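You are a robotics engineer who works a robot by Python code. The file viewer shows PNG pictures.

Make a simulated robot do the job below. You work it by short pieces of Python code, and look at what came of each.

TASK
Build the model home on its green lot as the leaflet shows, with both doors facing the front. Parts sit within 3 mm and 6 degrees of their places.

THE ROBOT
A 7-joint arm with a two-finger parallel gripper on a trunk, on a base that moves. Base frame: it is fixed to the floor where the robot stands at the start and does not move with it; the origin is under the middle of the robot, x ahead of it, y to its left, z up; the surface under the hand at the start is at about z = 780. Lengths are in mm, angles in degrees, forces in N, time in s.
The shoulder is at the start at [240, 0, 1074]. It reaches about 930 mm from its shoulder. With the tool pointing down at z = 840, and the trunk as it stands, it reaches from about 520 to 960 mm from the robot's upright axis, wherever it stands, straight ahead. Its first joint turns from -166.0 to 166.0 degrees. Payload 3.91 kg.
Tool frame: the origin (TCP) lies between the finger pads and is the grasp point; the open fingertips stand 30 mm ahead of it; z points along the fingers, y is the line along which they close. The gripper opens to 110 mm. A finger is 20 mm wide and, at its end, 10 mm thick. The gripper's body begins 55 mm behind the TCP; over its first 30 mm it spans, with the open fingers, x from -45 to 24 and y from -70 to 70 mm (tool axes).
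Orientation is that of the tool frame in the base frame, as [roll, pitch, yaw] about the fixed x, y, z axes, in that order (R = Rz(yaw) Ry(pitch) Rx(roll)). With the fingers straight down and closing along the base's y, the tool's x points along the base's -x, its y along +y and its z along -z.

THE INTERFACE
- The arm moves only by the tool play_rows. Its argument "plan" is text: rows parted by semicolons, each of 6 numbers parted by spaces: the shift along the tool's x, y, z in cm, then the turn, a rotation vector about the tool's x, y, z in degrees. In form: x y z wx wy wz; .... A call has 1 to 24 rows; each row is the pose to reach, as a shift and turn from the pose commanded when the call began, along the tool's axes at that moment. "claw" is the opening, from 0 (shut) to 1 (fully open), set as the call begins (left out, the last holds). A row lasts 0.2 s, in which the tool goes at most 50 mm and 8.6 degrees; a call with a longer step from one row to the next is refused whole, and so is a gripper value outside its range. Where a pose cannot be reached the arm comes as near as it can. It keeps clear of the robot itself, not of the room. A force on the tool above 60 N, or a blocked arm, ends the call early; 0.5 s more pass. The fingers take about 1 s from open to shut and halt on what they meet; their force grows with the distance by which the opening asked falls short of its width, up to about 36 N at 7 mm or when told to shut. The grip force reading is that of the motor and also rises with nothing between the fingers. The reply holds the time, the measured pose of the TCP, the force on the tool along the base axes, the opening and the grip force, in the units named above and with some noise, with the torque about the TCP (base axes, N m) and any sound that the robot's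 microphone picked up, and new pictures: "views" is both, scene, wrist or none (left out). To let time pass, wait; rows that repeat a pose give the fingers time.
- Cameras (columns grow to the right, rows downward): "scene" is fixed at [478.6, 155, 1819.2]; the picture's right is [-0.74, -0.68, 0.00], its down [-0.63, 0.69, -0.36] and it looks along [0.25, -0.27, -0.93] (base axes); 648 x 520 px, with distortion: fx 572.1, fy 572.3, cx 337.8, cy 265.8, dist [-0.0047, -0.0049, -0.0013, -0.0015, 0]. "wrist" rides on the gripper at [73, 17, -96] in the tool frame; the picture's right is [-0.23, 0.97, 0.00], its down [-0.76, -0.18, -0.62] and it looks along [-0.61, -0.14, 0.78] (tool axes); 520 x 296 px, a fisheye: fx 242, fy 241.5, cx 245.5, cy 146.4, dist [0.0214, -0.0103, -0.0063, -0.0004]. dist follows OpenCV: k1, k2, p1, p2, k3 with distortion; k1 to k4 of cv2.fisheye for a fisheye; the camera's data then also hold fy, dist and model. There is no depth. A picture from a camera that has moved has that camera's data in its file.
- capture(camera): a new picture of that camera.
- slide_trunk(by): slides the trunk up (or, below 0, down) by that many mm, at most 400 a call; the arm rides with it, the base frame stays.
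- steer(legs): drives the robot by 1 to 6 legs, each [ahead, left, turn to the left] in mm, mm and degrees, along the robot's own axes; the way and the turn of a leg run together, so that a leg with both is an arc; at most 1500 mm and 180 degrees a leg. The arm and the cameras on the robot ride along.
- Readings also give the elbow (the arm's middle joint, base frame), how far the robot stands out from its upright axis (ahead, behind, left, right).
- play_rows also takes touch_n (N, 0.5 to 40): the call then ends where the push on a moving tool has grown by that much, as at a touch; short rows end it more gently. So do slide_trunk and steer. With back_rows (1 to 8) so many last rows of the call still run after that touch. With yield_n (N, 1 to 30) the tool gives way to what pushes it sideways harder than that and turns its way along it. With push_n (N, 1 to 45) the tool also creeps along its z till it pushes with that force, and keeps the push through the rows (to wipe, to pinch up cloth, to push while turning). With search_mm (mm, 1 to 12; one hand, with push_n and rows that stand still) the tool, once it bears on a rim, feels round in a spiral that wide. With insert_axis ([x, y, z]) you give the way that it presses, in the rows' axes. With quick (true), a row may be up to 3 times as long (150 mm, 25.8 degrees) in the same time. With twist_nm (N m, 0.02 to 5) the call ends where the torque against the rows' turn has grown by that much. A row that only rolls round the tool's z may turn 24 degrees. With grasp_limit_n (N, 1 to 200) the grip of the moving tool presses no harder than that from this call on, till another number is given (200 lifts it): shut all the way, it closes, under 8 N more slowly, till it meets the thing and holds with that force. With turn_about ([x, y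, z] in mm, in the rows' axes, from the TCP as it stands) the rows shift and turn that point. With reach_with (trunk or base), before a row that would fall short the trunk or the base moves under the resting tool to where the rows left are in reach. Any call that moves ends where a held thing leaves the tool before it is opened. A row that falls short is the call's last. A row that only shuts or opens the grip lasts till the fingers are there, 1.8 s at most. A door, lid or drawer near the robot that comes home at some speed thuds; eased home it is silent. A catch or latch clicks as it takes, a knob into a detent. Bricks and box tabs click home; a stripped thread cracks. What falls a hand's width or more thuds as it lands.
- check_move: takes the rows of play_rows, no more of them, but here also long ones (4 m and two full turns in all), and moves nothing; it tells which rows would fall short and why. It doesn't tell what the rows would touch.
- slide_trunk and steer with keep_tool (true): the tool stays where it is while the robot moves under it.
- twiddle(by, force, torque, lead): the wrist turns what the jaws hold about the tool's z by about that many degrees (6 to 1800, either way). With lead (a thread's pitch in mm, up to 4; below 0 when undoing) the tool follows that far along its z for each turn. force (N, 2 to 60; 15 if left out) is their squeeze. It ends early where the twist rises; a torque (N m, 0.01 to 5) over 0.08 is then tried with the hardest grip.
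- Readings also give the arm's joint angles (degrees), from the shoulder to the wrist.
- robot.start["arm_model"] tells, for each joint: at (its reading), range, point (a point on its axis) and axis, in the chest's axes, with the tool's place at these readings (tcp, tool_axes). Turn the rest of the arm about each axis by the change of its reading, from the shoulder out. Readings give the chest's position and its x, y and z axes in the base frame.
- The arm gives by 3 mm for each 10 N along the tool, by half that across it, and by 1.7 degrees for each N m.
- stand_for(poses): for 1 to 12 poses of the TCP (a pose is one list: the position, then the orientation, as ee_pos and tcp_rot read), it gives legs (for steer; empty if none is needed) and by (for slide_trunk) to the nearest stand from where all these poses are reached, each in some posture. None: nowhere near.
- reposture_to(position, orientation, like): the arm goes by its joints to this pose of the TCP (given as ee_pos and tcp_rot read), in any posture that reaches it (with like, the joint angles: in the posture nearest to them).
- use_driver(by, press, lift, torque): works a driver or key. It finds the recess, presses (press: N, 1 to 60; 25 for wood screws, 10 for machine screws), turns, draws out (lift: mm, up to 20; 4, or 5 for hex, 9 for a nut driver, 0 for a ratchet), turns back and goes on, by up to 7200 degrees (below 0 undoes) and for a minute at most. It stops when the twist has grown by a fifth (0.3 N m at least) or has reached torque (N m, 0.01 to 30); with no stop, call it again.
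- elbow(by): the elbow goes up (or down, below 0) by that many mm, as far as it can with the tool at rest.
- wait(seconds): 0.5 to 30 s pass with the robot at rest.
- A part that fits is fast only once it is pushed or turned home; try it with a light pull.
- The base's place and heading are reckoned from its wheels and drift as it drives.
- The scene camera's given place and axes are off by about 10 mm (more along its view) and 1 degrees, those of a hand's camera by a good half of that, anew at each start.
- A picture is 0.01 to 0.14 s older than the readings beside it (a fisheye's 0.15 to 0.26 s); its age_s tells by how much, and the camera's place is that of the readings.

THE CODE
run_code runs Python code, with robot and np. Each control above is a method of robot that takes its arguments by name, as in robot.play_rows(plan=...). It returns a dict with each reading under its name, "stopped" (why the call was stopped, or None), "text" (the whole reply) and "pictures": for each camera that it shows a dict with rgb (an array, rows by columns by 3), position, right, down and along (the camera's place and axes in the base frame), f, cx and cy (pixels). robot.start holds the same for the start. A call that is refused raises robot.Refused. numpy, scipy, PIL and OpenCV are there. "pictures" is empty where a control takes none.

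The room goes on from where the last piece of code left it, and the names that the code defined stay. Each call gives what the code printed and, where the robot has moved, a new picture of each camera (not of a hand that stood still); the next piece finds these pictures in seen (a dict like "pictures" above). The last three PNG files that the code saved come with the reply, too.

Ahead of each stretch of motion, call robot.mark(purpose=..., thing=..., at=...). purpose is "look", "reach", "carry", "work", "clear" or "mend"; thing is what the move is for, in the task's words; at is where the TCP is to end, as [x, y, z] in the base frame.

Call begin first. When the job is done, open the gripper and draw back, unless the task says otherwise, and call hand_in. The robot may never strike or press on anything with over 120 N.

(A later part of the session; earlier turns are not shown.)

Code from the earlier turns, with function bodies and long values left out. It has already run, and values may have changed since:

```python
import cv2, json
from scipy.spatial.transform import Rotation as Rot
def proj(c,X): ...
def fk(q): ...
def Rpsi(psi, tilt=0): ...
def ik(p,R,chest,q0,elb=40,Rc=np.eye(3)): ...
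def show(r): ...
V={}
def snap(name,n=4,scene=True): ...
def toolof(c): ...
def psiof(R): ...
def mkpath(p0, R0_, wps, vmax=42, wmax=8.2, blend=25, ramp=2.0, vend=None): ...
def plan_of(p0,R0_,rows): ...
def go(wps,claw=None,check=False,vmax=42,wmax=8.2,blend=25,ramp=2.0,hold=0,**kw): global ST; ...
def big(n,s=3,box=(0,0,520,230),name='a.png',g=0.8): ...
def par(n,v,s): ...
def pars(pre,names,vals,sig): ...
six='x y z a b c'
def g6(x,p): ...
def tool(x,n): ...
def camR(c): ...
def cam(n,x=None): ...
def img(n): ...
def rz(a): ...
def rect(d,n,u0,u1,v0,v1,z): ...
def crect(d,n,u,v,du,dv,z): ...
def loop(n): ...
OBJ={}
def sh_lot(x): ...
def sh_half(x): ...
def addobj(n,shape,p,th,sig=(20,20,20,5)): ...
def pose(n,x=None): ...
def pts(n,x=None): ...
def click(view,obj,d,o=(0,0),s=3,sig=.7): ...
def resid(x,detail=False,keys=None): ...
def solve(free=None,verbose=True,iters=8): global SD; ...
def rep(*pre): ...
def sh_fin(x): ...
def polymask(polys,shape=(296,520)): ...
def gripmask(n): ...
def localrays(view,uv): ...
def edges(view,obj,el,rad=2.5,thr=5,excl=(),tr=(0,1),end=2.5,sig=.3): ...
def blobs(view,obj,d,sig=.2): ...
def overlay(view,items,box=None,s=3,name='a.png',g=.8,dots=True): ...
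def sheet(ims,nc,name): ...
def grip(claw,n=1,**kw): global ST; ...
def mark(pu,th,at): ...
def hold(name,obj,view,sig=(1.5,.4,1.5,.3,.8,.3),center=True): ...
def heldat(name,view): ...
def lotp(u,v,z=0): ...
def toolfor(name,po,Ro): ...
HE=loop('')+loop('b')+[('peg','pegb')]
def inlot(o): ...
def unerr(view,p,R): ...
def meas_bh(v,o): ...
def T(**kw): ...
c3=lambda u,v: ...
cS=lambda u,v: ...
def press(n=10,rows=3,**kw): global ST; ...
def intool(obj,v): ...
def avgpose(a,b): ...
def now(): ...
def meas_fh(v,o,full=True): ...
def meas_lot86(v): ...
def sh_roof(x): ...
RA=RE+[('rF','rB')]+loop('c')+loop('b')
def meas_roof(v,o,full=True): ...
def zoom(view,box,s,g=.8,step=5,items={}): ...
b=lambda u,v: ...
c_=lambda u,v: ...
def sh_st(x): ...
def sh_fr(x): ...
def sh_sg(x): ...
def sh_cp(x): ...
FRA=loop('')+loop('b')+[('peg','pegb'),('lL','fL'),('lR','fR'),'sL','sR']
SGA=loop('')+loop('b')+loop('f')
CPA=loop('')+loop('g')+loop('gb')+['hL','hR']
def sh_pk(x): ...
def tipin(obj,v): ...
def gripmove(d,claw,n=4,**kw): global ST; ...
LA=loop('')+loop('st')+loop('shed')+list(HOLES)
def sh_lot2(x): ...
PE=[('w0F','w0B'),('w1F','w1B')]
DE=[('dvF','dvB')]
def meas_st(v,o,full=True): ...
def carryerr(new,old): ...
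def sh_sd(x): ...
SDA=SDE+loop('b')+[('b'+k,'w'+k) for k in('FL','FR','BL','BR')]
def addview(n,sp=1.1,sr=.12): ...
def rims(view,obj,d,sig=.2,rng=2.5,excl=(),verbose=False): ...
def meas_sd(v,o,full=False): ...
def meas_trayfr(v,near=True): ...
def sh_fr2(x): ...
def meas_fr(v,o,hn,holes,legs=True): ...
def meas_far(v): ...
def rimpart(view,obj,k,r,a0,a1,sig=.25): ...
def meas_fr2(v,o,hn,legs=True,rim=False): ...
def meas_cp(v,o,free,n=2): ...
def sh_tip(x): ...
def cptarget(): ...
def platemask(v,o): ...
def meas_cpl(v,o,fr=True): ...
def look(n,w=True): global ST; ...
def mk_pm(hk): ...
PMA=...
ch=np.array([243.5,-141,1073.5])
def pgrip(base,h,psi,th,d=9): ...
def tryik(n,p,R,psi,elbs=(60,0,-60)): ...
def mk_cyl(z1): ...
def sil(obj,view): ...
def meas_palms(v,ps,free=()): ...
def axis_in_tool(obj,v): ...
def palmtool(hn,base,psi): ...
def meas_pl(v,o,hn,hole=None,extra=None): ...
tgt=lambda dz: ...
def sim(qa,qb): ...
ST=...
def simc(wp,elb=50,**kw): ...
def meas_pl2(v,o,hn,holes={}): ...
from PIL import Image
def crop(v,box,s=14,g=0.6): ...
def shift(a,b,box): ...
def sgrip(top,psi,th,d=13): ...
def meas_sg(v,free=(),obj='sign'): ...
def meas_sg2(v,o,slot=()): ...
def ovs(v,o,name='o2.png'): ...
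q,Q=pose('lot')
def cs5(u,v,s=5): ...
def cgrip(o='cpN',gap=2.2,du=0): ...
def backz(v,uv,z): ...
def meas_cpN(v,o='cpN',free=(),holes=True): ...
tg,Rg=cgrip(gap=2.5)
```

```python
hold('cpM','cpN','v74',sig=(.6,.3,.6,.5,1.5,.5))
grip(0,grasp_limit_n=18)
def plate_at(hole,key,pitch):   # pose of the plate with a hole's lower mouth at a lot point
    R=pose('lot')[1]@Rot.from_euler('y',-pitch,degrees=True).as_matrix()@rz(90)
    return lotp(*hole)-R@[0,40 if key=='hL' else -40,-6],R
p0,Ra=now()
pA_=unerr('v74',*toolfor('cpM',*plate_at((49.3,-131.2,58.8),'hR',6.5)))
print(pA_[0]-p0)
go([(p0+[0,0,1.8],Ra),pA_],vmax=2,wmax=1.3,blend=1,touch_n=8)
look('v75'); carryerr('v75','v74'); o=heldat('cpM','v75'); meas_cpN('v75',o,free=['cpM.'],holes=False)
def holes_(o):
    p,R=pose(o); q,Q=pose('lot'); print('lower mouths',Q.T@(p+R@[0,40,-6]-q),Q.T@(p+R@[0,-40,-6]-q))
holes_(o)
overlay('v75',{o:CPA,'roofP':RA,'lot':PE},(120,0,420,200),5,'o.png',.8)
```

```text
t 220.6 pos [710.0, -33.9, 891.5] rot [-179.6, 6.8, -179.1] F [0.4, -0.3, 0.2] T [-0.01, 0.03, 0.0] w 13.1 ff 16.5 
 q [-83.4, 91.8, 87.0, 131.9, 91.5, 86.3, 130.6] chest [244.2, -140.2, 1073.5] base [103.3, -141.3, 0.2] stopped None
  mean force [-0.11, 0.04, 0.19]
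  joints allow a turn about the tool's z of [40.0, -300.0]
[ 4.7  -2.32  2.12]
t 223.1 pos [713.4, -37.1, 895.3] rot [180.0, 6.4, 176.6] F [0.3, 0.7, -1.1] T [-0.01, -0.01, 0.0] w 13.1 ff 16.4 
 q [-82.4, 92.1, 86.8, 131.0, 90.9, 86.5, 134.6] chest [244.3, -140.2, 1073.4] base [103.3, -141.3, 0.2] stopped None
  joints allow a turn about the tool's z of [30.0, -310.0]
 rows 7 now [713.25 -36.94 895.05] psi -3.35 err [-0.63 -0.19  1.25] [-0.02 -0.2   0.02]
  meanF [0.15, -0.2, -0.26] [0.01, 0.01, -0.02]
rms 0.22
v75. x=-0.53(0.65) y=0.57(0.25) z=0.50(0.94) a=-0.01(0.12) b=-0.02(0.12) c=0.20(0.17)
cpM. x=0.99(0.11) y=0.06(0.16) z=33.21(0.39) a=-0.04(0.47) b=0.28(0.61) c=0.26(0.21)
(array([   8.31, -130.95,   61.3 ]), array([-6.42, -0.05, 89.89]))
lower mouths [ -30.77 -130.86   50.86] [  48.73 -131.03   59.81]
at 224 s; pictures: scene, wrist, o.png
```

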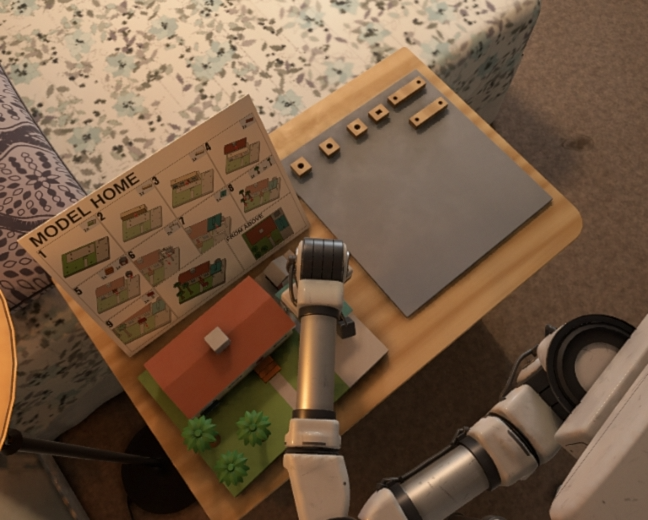

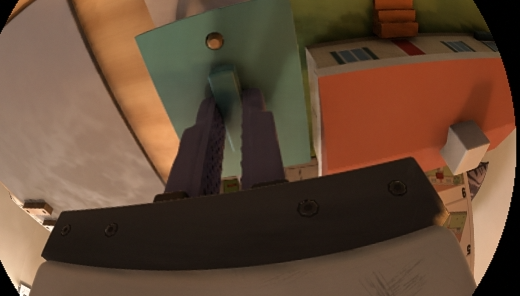

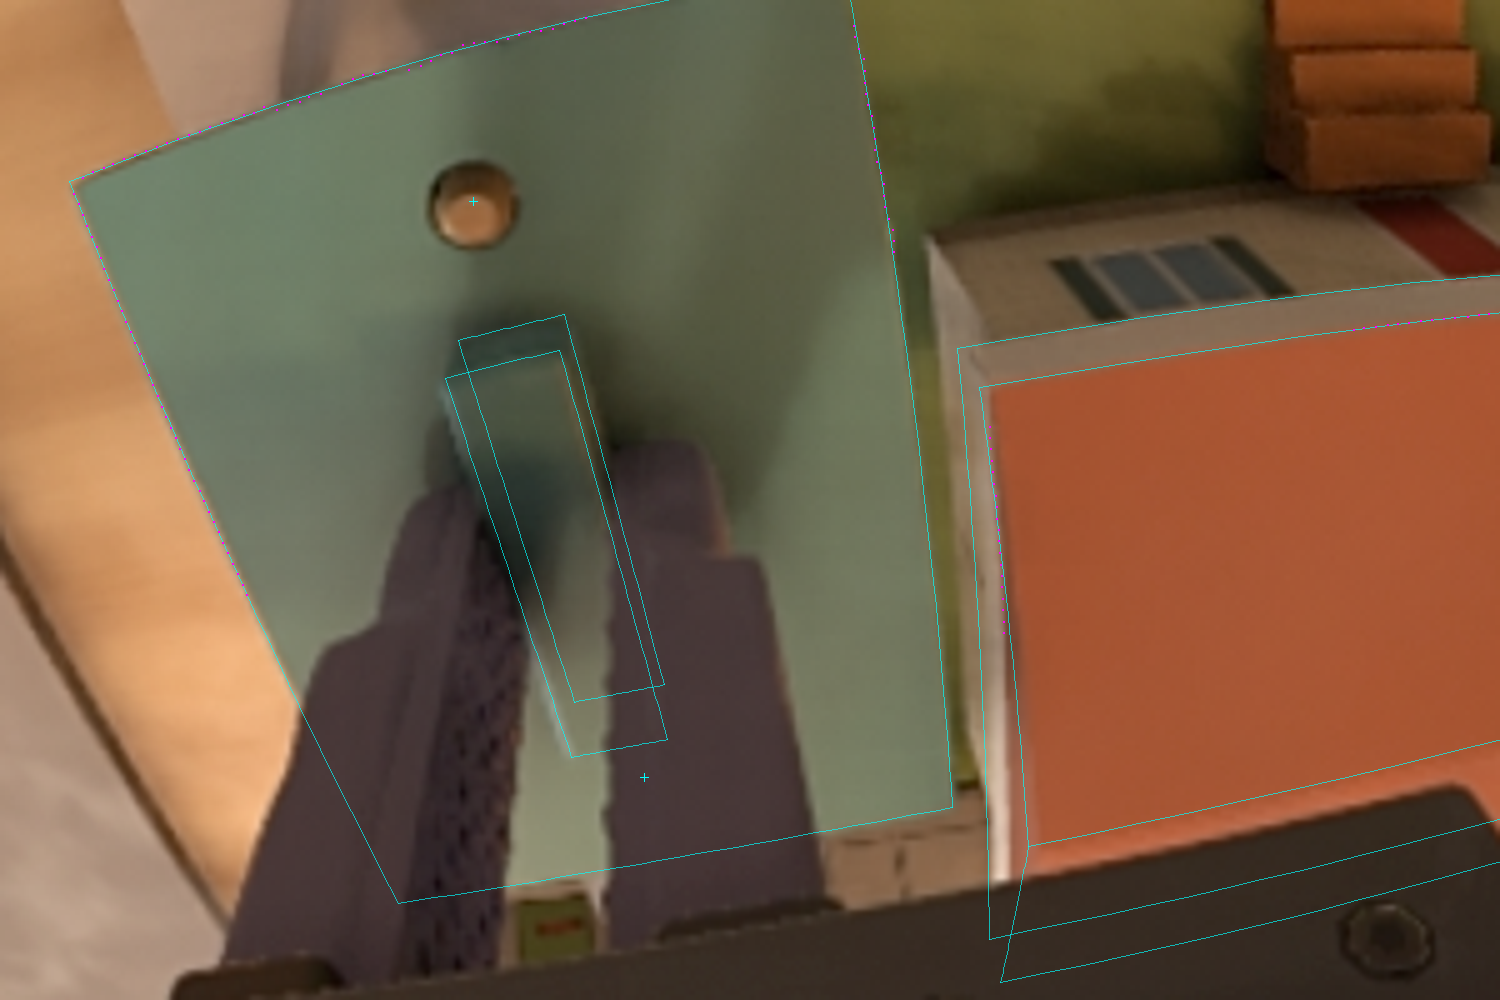

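```python
W=[unerr('v75',*toolfor('cpM',*plate_at(h,'hR',a))) for h,a in(((49.7,-131.2,57.5),5.2),((50.2,-131.2,49.5),0.5),((50.3,-131.2,45.0),0))]
go(W,vmax=1.8,wmax=1.2,blend=1,touch_n=4)
look('v76'); carryerr('v76','v75'); o=heldat('cpM','v76'); meas_cpN('v76',o,free=['cpM.'],holes=False); holes_(o)
overlay('v76',{o:CPA,'roofP':RA,'lot':PE+LA,'fhP':HE},(120,0,420,200),5,'o.png',.8)
```

```text
t 226.1 pos [717.4, -37.8, 887.9] rot [180.0, -0.1, 176.7] F [-0.2, -0.7, 0.7] T [-0.01, 0.04, 0.0] w 13.1 ff 16.2 
 q [-78.4, 92.9, 88.4, 126.2, 86.7, 89.6, 135.6] chest [244.2, -140.2, 1073.4] base [103.3, -141.3, 0.2] stopped stopped in row 10: the force on the tool changed by as much as was asked; the commanded pose now lies on the row's line, as far along as the tool got
  joints allow a turn about the tool's z of [30.0, -310.0]
  stopped in row 10 the force on the tool changed by as much as was asked; the commanded pose now lies on the row's line, as far along as the tool got
 rows 10 now [717.4  -37.9  887.86] psi -3.26 err [-1.45 -0.35  3.05] [ 0.09  0.1  -0.03]
  meanF [0.22, -0.16, 0.1] [-0.02, 0.08, 0.01]
rms 0.23
v76. x=0.30(0.58) y=0.91(0.26) z=0.78(0.99) a=0.00(0.12) b=-0.02(0.12) c=0.11(0.16)
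cpM. x=0.96(0.08) y=-0.01(0.14) z=33.23(0.35) a=-0.04(0.46) b=0.46(0.51) c=0.35(0.17)
(array([   9.65, -131.31,   54.32]), array([ 0.3 , -0.09, 89.79]))
lower mouths [ -30.38 -131.15   48.52] [  49.62 -131.45   48.11]
at 227 s; pictures: scene, wrist, o.png
```

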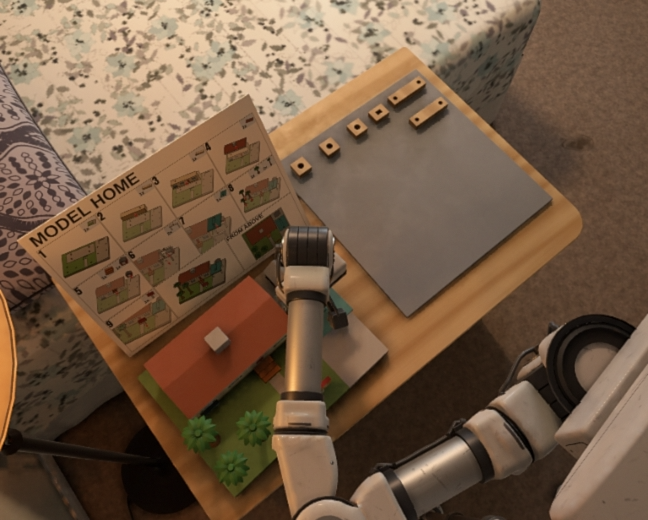

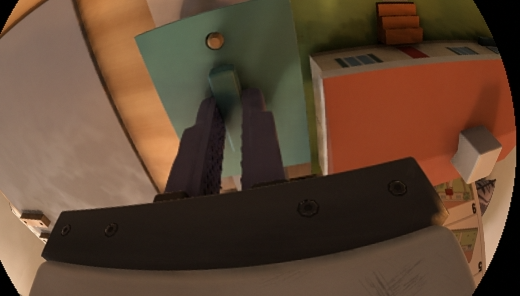

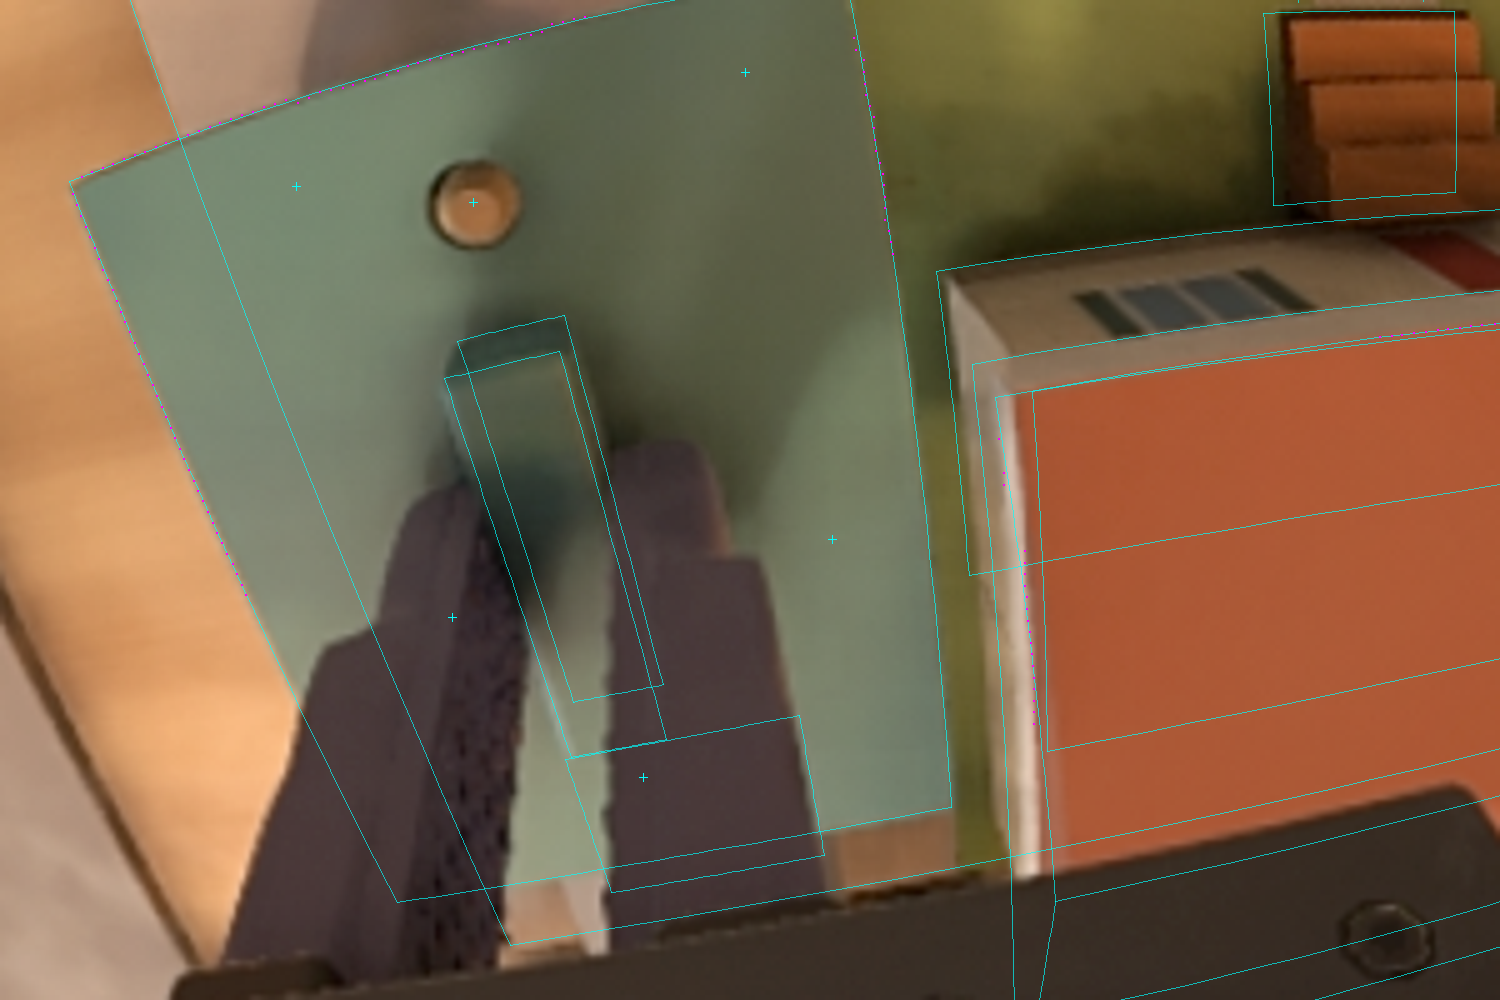

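```python
p0,Ra=now()
mark('clear','carport roof',p0+[0,0,60]); grip(28/110)
look('v77',False); carryerr('v77','v74')
p_,R_=pose(heldat('cpM','v77')); OBJ['cpF']=dict(shape='cp',R=R_); pars('cpF.',six,list(p_)+[0,0,0],(5,5,5,2,2,3))
print([k for k in pts('lot')])
overlay('v77',{'cpF':CPA,'roofP':RA,'lot':PE+LA,'fhP':HE},(120,0,480,200),4,'o.png',.8)
```

```text
t 227.4 pos [717.4, -37.8, 887.9] rot [180.0, -0.1, 176.7] F [0.2, 0.4, 0.4] T [0.02, -0.02, 0.0] w 27.9 ff 0.1 
 q [-78.4, 92.9, 88.4, 126.2, 86.7, 89.6, 135.6] chest [244.2, -140.2, 1073.4] base [103.3, -141.3, 0.2] stopped None
  mean force [0.23, -0.05, -0.12]
  joints allow a turn about the tool's z of [30.0, -310.0]
['FR', 'FL', 'BL', 'BR', 'padFR', 'padFL', 'padBL', 'padBR', 'pegFR', 'pegFL', 'pegBL', 'pegBR', 'pegbFR', 'pegbFL', 'pegbBL', 'pegbBR', 'hFR', 'hFL', 'hBL', 'hBR', 'shedFR', 'shedFL', 'shedBL', 'shedBR', 'stFR', 'stFL', 'stBL', 'stBR', 'sgFR', 'sgFL', 'sgBL', 'sgBR', 'sign', 'p1', 'p2', 'p3', 'w0F', 'w0B', 'w1F', 'w1B', 'dvF', 'dvB']
at 227 s; pictures: scene, wrist, o.png
```

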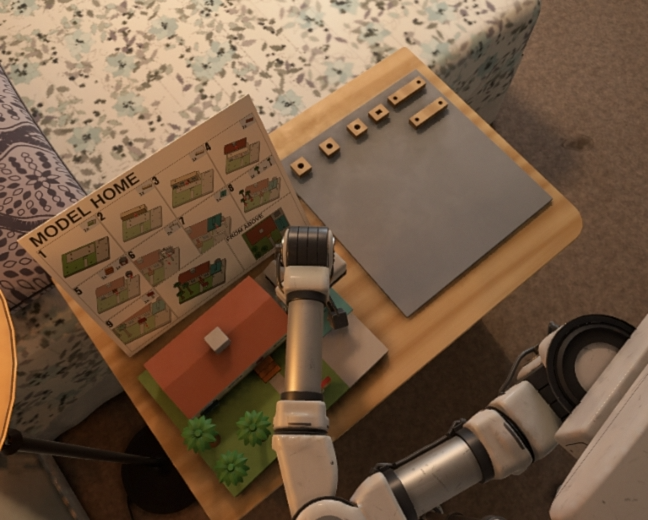

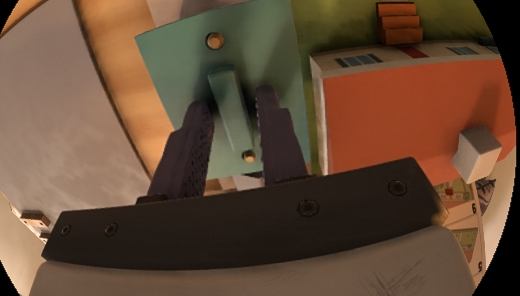

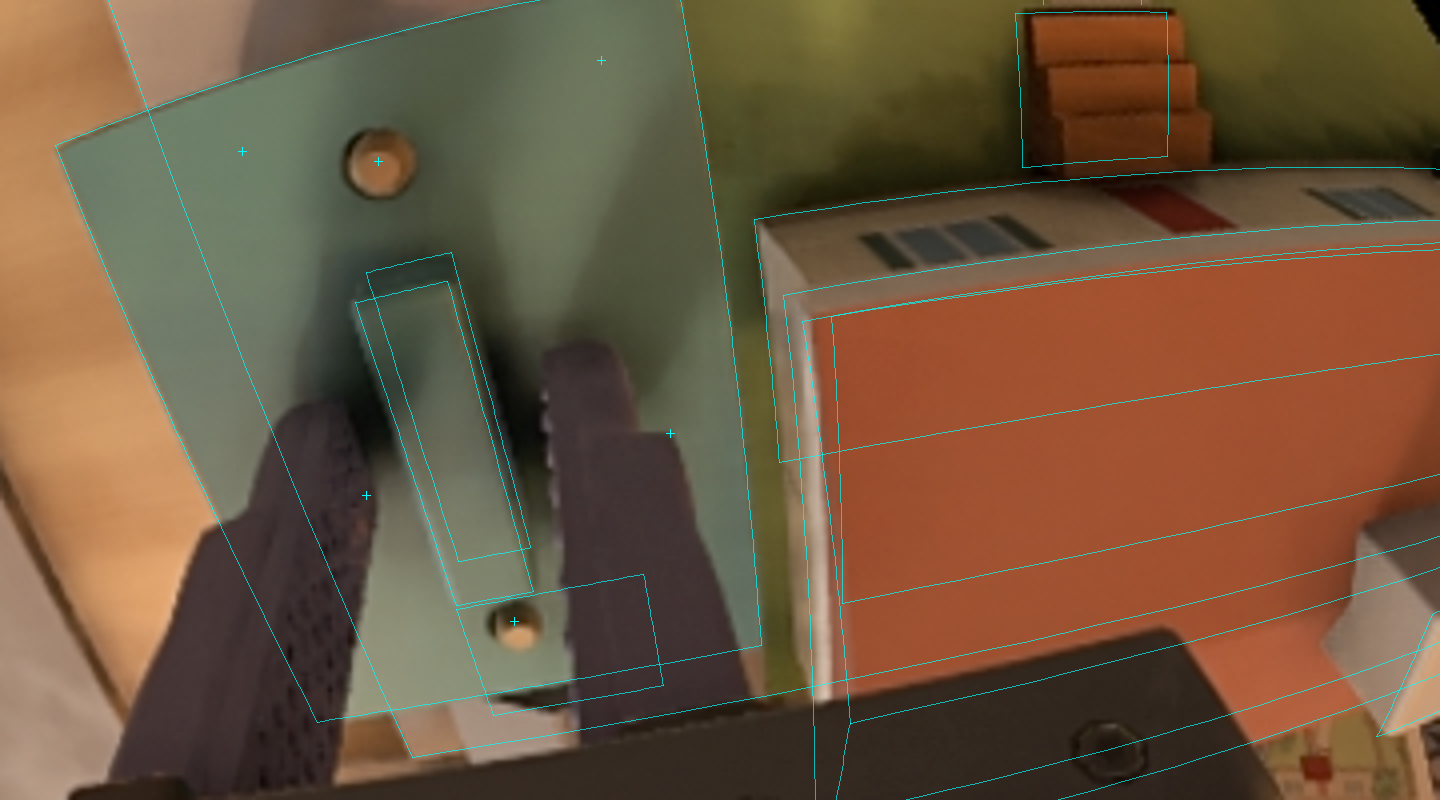

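```python
cS=cam('S:v77'); J=img('S:v67').copy()
q0=np.array(ST['joint angles'])
for (p,psi,th),col in zip([([760,-260,990],45,15),([800,-330,990],55,20),([700,-400,990],45,20),([830,-380,990],65,20)],[(255,0,0),(0,255,0),(0,128,255),(255,255,0)]):
    q,e=ik(p,Rpsi(psi,th),ch,q0,25); t,Rq,P_=fk(q); L=np.array([P_[1],P_[3],P_[5],t])+ch
    print(p,q.round(0),e.round(1),L.round(0).tolist()); cv2.polylines(J,[proj(cS,L).round().astype(np.int32)],False,col,2)
Image.fromarray(J).save('o.png')
```

```text
[760, -260, 990] [-37.  92.  73. 119.  92. 112.  55.] 0.0 [[344.0, -141.0, 1074.0], [652.0, 46.0, 1098.0], [722.0, -298.0, 1188.0], [760.0, -260.0, 990.0]]
[800, -330, 990] [-21.  93.  76. 105.  98. 118.  46.] 0.0 [[344.0, -141.0, 1074.0], [691.0, -42.0, 1098.0], [760.0, -387.0, 1183.0], [800.0, -330.0, 990.0]]
[700, -400, 990] [-12.  93.  75. 115.  93. 120.  35.] 0.0 [[344.0, -141.0, 1074.0], [702.0, -102.0, 1098.0], [650.0, -450.0, 1183.0], [700.0, -400.0, 990.0]]
[830, -380, 990] [-11.  93.  77.  90. 100. 119.  40.] 0.0 [[344.0, -141.0, 1074.0], [703.0, -106.0, 1098.0], [800.0, -444.0, 1183.0], [830.0, -380.0, 990.0]]
at 227 s; pictures: o.png
```

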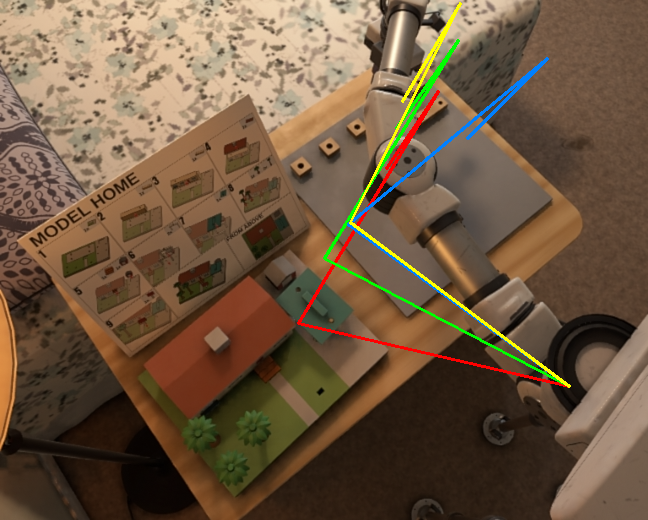

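```python
p0,Ra=now(); mark('clear','carport roof',[730,-420,960])
go([(p0+[0,0,38],Ra),(p0+[0,-45,62],Rpsi(2,0))],blend=15,vmax=25,ramp=3)
look('v78'); carryerr('v78','v74')
overlay('v78',{'cpF':CPA,'roofP':RA,'lot':PE+LA+DE,'f1P':FRA,'f2P':FRA},(140,0,500,200),4,'o.png',.8)
```

```text
t 229.3 pos [716.6, -81.8, 948.6] rot [-179.9, -0.3, -177.9] F [1.3, -0.2, -0.4] T [0.02, 0.03, -0.02] w 27.9 ff 0.0 
 q [-73.1, 98.1, 80.8, 126.3, 77.7, 92.6, 123.9] chest [244.3, -140.1, 1073.4] base [103.3, -141.3, 0.2] stopped None
  joints allow a turn about the tool's z of [50.0, -170.0]
 rows 7 now [716.99 -81.62 948.44] psi 2.12 err [-0.41  1.33 -1.42] [-0.13  0.29  0.12]
  meanF [-0.14, -0.15, 0.08] [0.0, 0.03, -0.02]
at 230 s; pictures: scene, wrist, o.png
```

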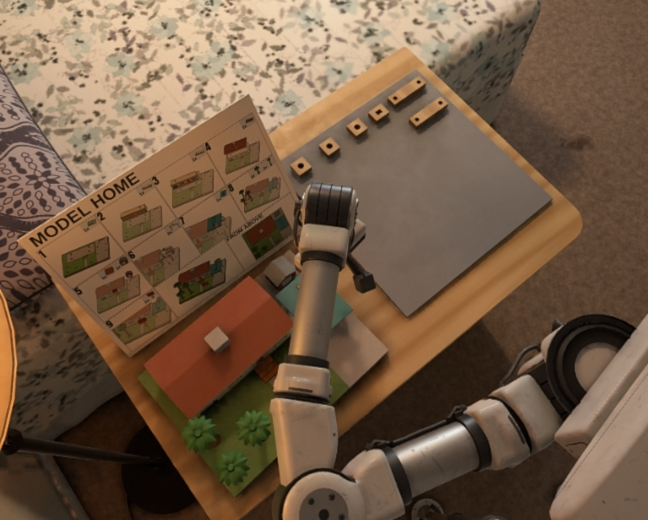

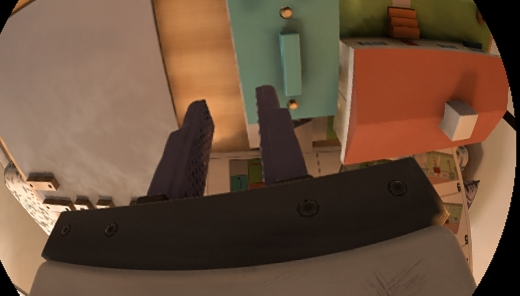

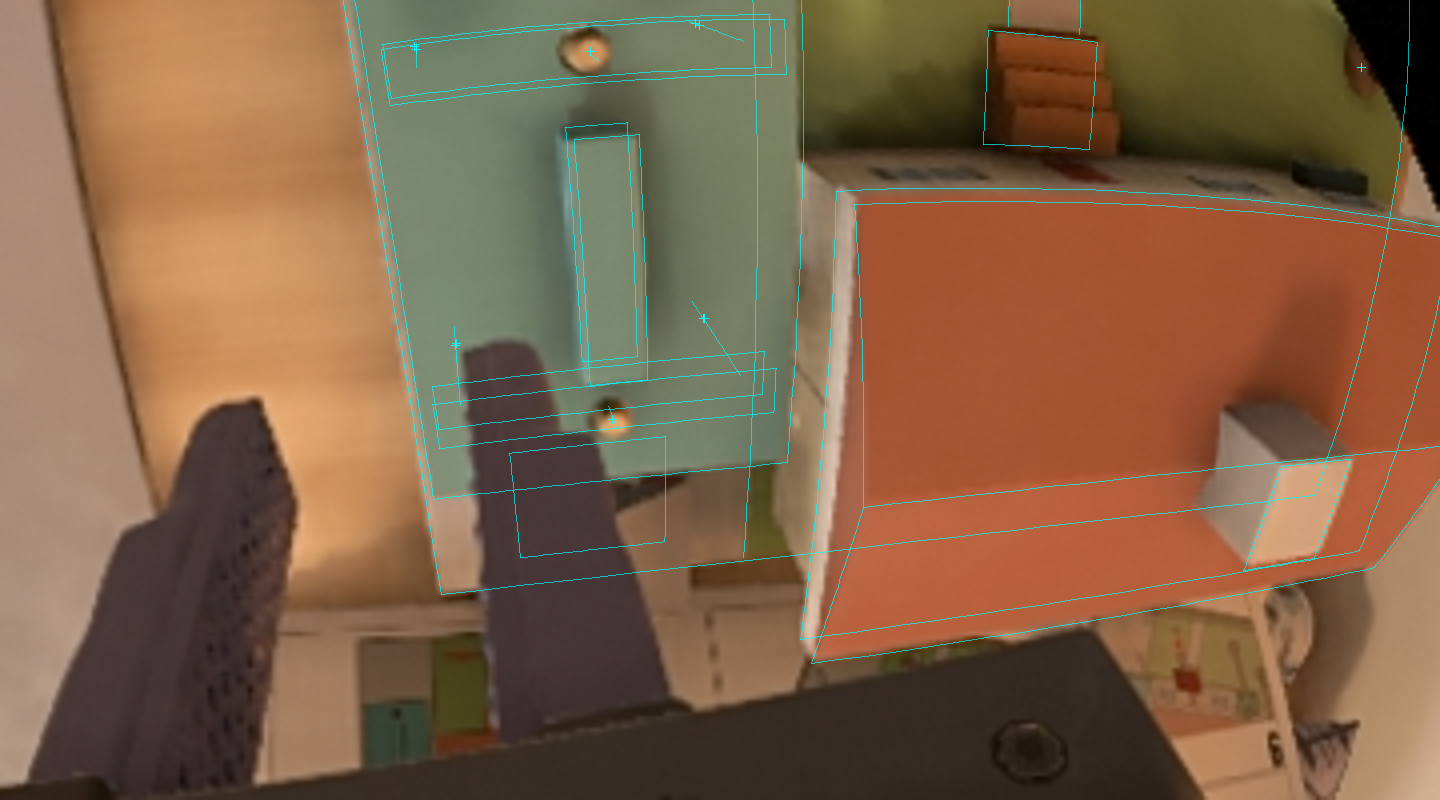

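```python
wp=[([745,-430,960],Rpsi(25,0))]
go(wp,vmax=40,ramp=3,claw=1)
look('v79')
for it in range(3):
    r=[2.5,2,1.6][it]
    v='v78'; edges(v,'cpF',[('BL','BR')],rad=r,tr=(.1,.95),thr=3); edges(v,'cpF',[('BR','FR')],rad=r); edges(v,'cpF',[('FL','FR')],rad=1.2)
    edges(v,'roofP',[('FL','BL'),('FR','BR'),('cFL','cFR'),('cFL','cBL')],rad=r,tr=(.05,.95)); edges(v,'lot',PE,rad=r,tr=(.5,.97)); edges(v,'lot',[('BR','BL')],rad=r,tr=(0,.05))
    v='v77'; edges(v,'cpF',[('FL','BL')],rad=r,tr=(0,.9)); edges(v,'cpF',[('FL','FR')],rad=r,tr=(0,.55)); edges(v,'cpF',[('BR','FR')],rad=r); edges(v,'roofP',[('FL','BL'),('cFL','cFR')],rad=r,tr=(.05,.95))
    v='S:v79'; edges(v,'cpF',[('FL','BL'),('FR','FL')],rad=2); edges(v,'cpF',[('BL','BR')],rad=2,tr=(0,.5),thr=3); edges(v,'cpF',[('BR','FR')],rad=2,tr=(.65,1))
    solve(['v77.','v78.','cpF.'],verbose=it==2,iters=3)
rep('v77.','v78.','cpF.'); print(inlot('cpF'))
overlay('S:v79',{'cpF':CPA,'roofP':RA,'sdP':SDA,'lot':LA+DE,'sgP':SGA,'pBP':PMA,'pSP':PMA,'pAP':PMA},(125,235,400,510),4,'o.png',.8)
Image.fromarray(crop('S:v79',(125,195,400,510),4,.8)).save('o2.png')
```

```text
t 232.6 pos [745.2, -428.5, 959.1] rot [179.8, 0.1, -155.1] F [0.6, -0.4, 0.1] T [-0.02, -0.01, 0.01] w 109.8 ff 0.0 
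 q [-17.0, 105.7, 89.1, 103.3, 74.5, 87.5, 69.2] chest [244.3, -140.1, 1073.4] base [103.3, -141.3, 0.2] stopped None
  joints allow a turn about the tool's z of [100.0, -240.0]
 rows 12 now [ 744.99 -429.35  958.98] psi 24.86 err [-0.01  0.65 -1.02] [ 0.17 -0.05 -0.14]
  meanF [0.15, 0.27, -0.36] [-0.01, 0.02, 0.01]
  edge ('v78', 'roofP', 'cFL', 'cBL') 11 0.6
rms 0.21
v77. x=0.66(0.20) y=-0.12(0.35) z=-0.13(0.30) a=-0.01(0.11) b=-0.00(0.12) c=0.08(0.09)
v78. x=1.07(0.39) y=0.98(0.29) z=0.65(0.38) a=-0.06(0.10) b=-0.09(0.10) c=0.05(0.11)
cpF. x=716.91(0.20) y=-37.82(0.20) z=854.89(0.47) a=0.12(0.57) b=-0.17(0.38) c=0.28(0.16)
(array([   9.9 , -132.15,   53.79]), array([ 0.12, -0.21, 90.03]))
at 233 s; pictures: scene, wrist, o.png, o2.png
```

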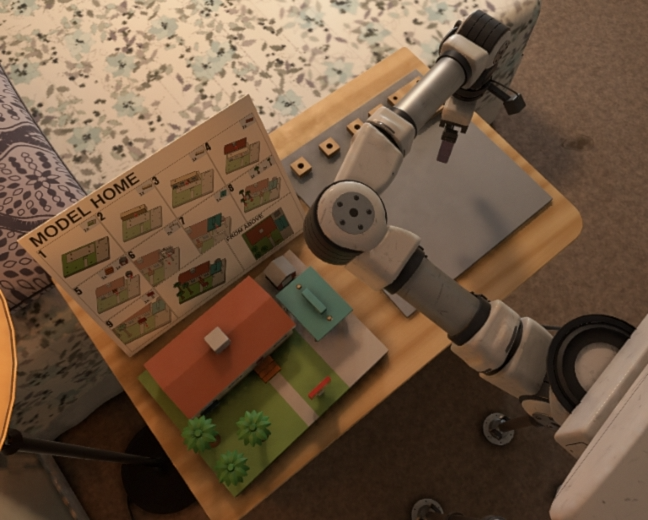

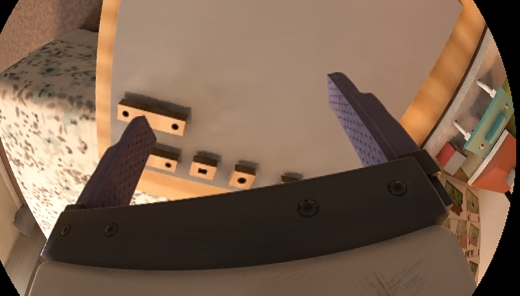

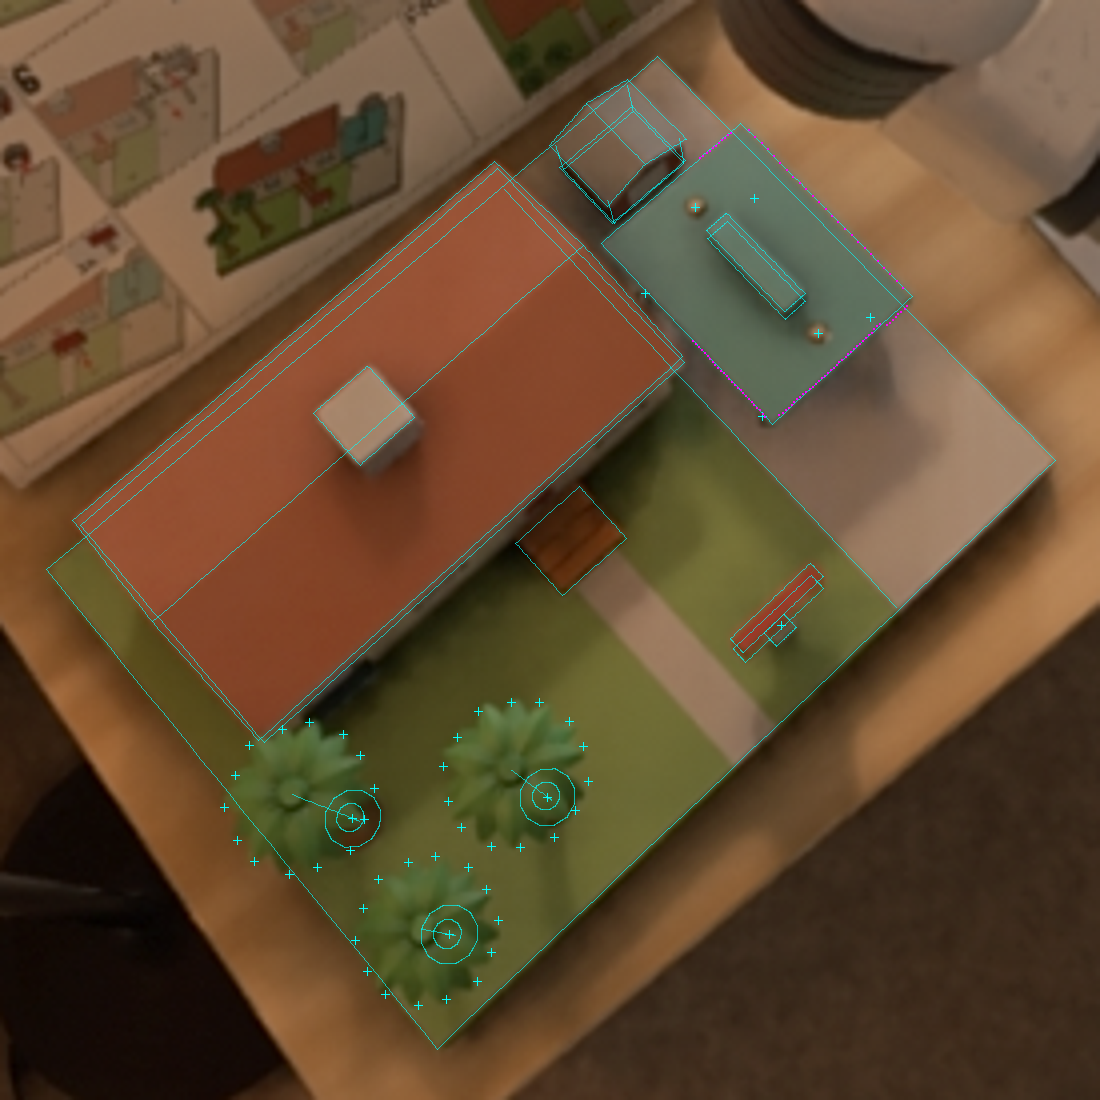

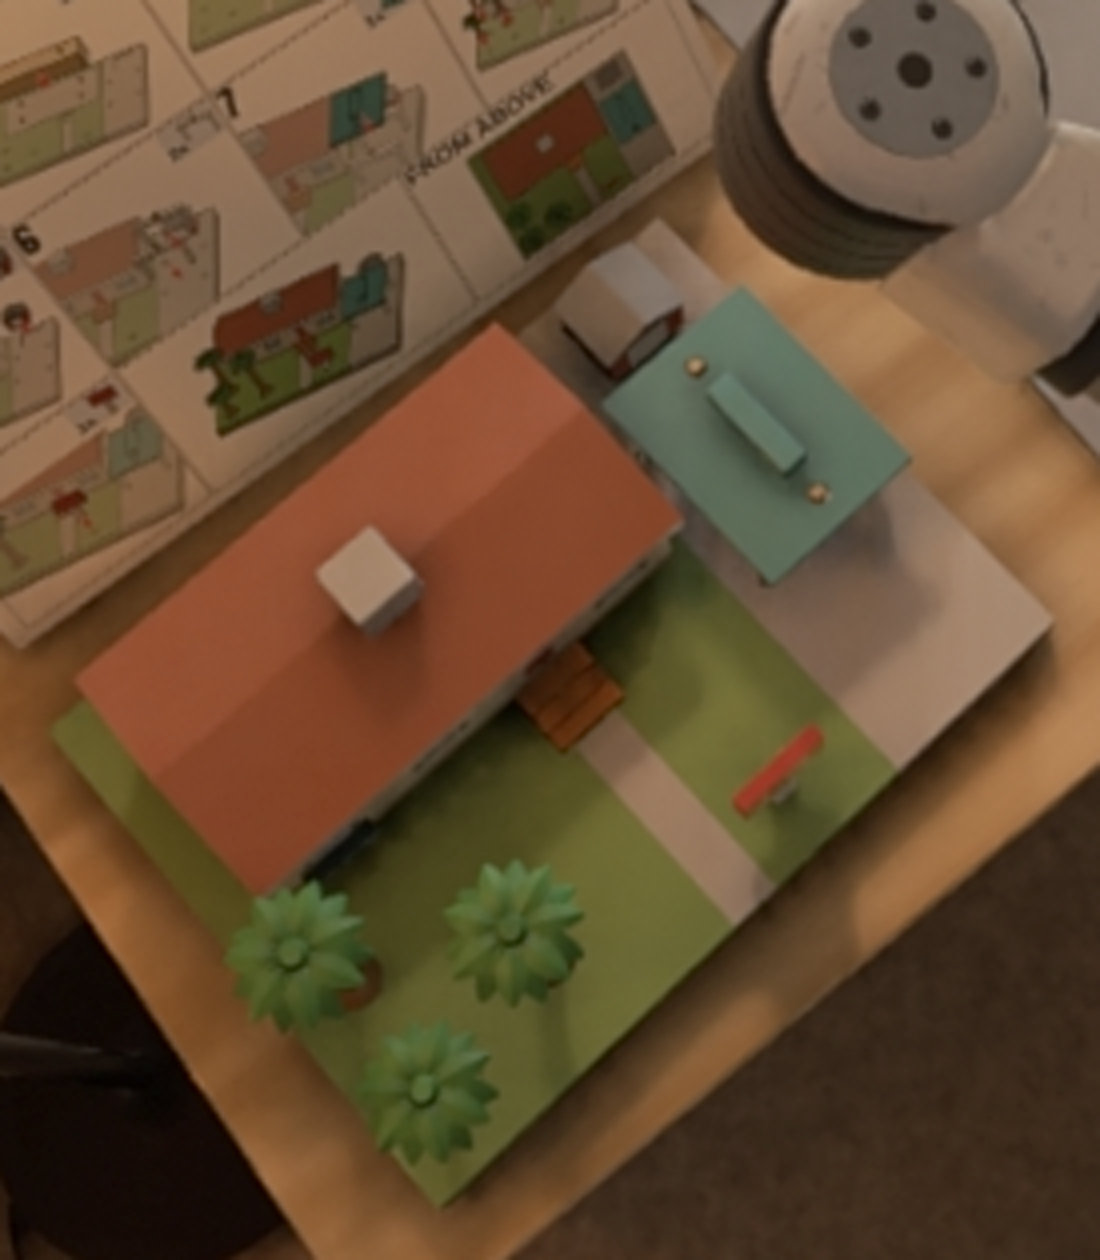

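```python
Image.fromarray(np.rot90(crop('v79',(430,60,520,200),9,.9),1)).save('o.png')
p_,R_=pose('roofP'); OBJ['roofN']=dict(shape=OBJ['roofP']['shape'],R=R_); pars('roofN.',six,list(p_)+[0,0,0],(5,5,5,3,3,3))
for it in range(2):
    edges('S:v79','roofN',[('FL','BL'),('FR','BR'),('BL','rB'),('rB','BR')],rad=1.6,tr=(.05,.9))
    edges('v78','roofN',[('FL','BL'),('FR','BR'),('cFL','cFR')],rad=1.8,tr=(.05,.95))
    for v in('v69','v70','v71'): edges(v,'roofN',[('FL','BL')],rad=1.8,tr=(.02,.5)); edges(v,'roofN',[('FL','rF')],rad=1.5)
    for v in('v63','v65'): edges(v,'roofN',[('FL','BL'),('BL','rB')],rad=1.8)
    solve(['roofN.'],verbose=it==1)
for k in('roofN','roofP','fhP','bhP','stP','sdP','sgP','cpF'): print(k,inlot(k))
print({k:(Q.T@(p-pose('lot')[0])).round(1) for k,p in pts('lot').items() if k[:3] in('pad','she') or k[:2]=='st'})
overlay('v72',{'sdP':SDA,'sgP':SGA},(120,30,440,160),4.5,'o2.png',.8)
print([k for k in V][:8])
```

```text
rms 0.19
roofN (array([61.32, 35.43, 61.11]), array([-0.2 ,  0.08, 90.6 ]))
roofP (array([61.67, 35.42, 60.84]), array([ 0.  ,  0.  , 90.61]))
fhP (array([34.23, 36.01, 50.08]), array([ 0.  ,  0.  , 89.94]))
bhP (array([90.09, 35.93, 50.21]), array([  0.  ,   0.  , -90.07]))
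stP (array([-12.22,   2.5 ,  -4.32]), array([0.  , 0.  , 0.02]))
sdP (array([ 105.42, -131.85,   -3.84]), array([0.  , 0.  , 0.06]))
sgP (array([-104.64,  -39.36,   50.37]), array([0. , 0. , 0.3]))
cpF (array([   9.9 , -132.15,   53.79]), array([ 0.12, -0.21, 90.03]))
{'padFR': array([  6. , -74.4,   0. ]), 'padFL': array([  6. , 146.3,   0. ]), 'padBL': array([118.5, 146.3,   0. ]), 'padBR': array([118.5, -74.4,   0. ]), 'shedFR': array([  86.6, -154.2,    0. ]), 'shedFL': array([  86.6, -108.7,    0. ]), 'shedBL': array([ 124.3, -108.7,    0. ]), 'shedBR': array([ 124.3, -154.2,    0. ]), 'stFR': array([-29.4, -15.8,   0. ]), 'stFL': array([-29.4,  21.4,   0. ]), 'stBL': array([ 2.6, 21.4,  0. ]), 'stBR': array([  2.6, -15.8,   0. ])}
['start', 'v1', 'v2', 'v3', 'v4', 'v5', 'v6', 'v7']
at 233 s; pictures: o.png, o2.png
```

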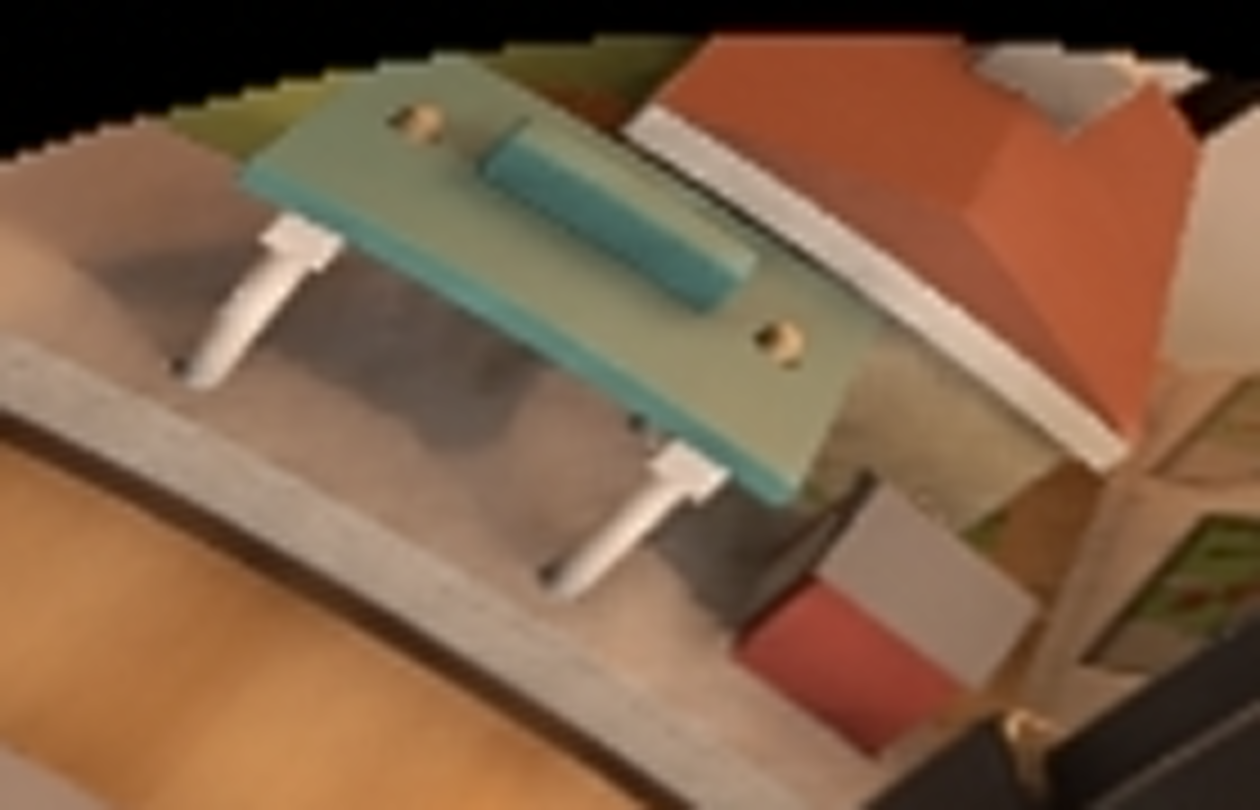

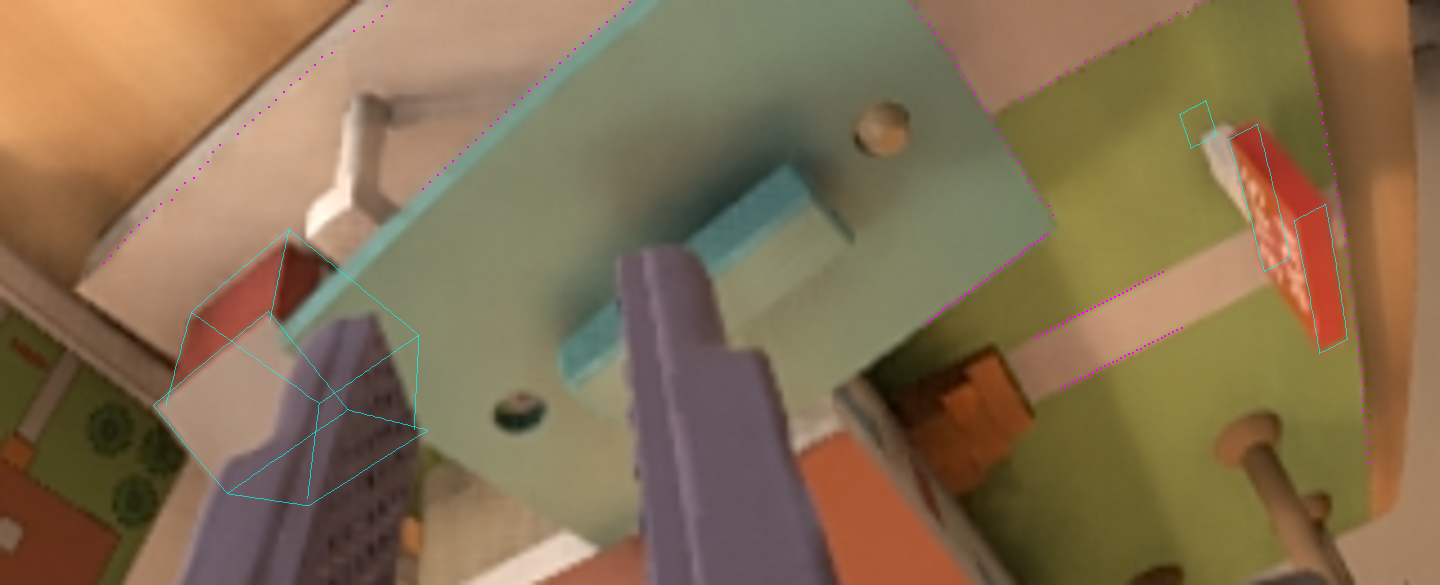

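Request:
hand_in()

```text
Handed in.
```

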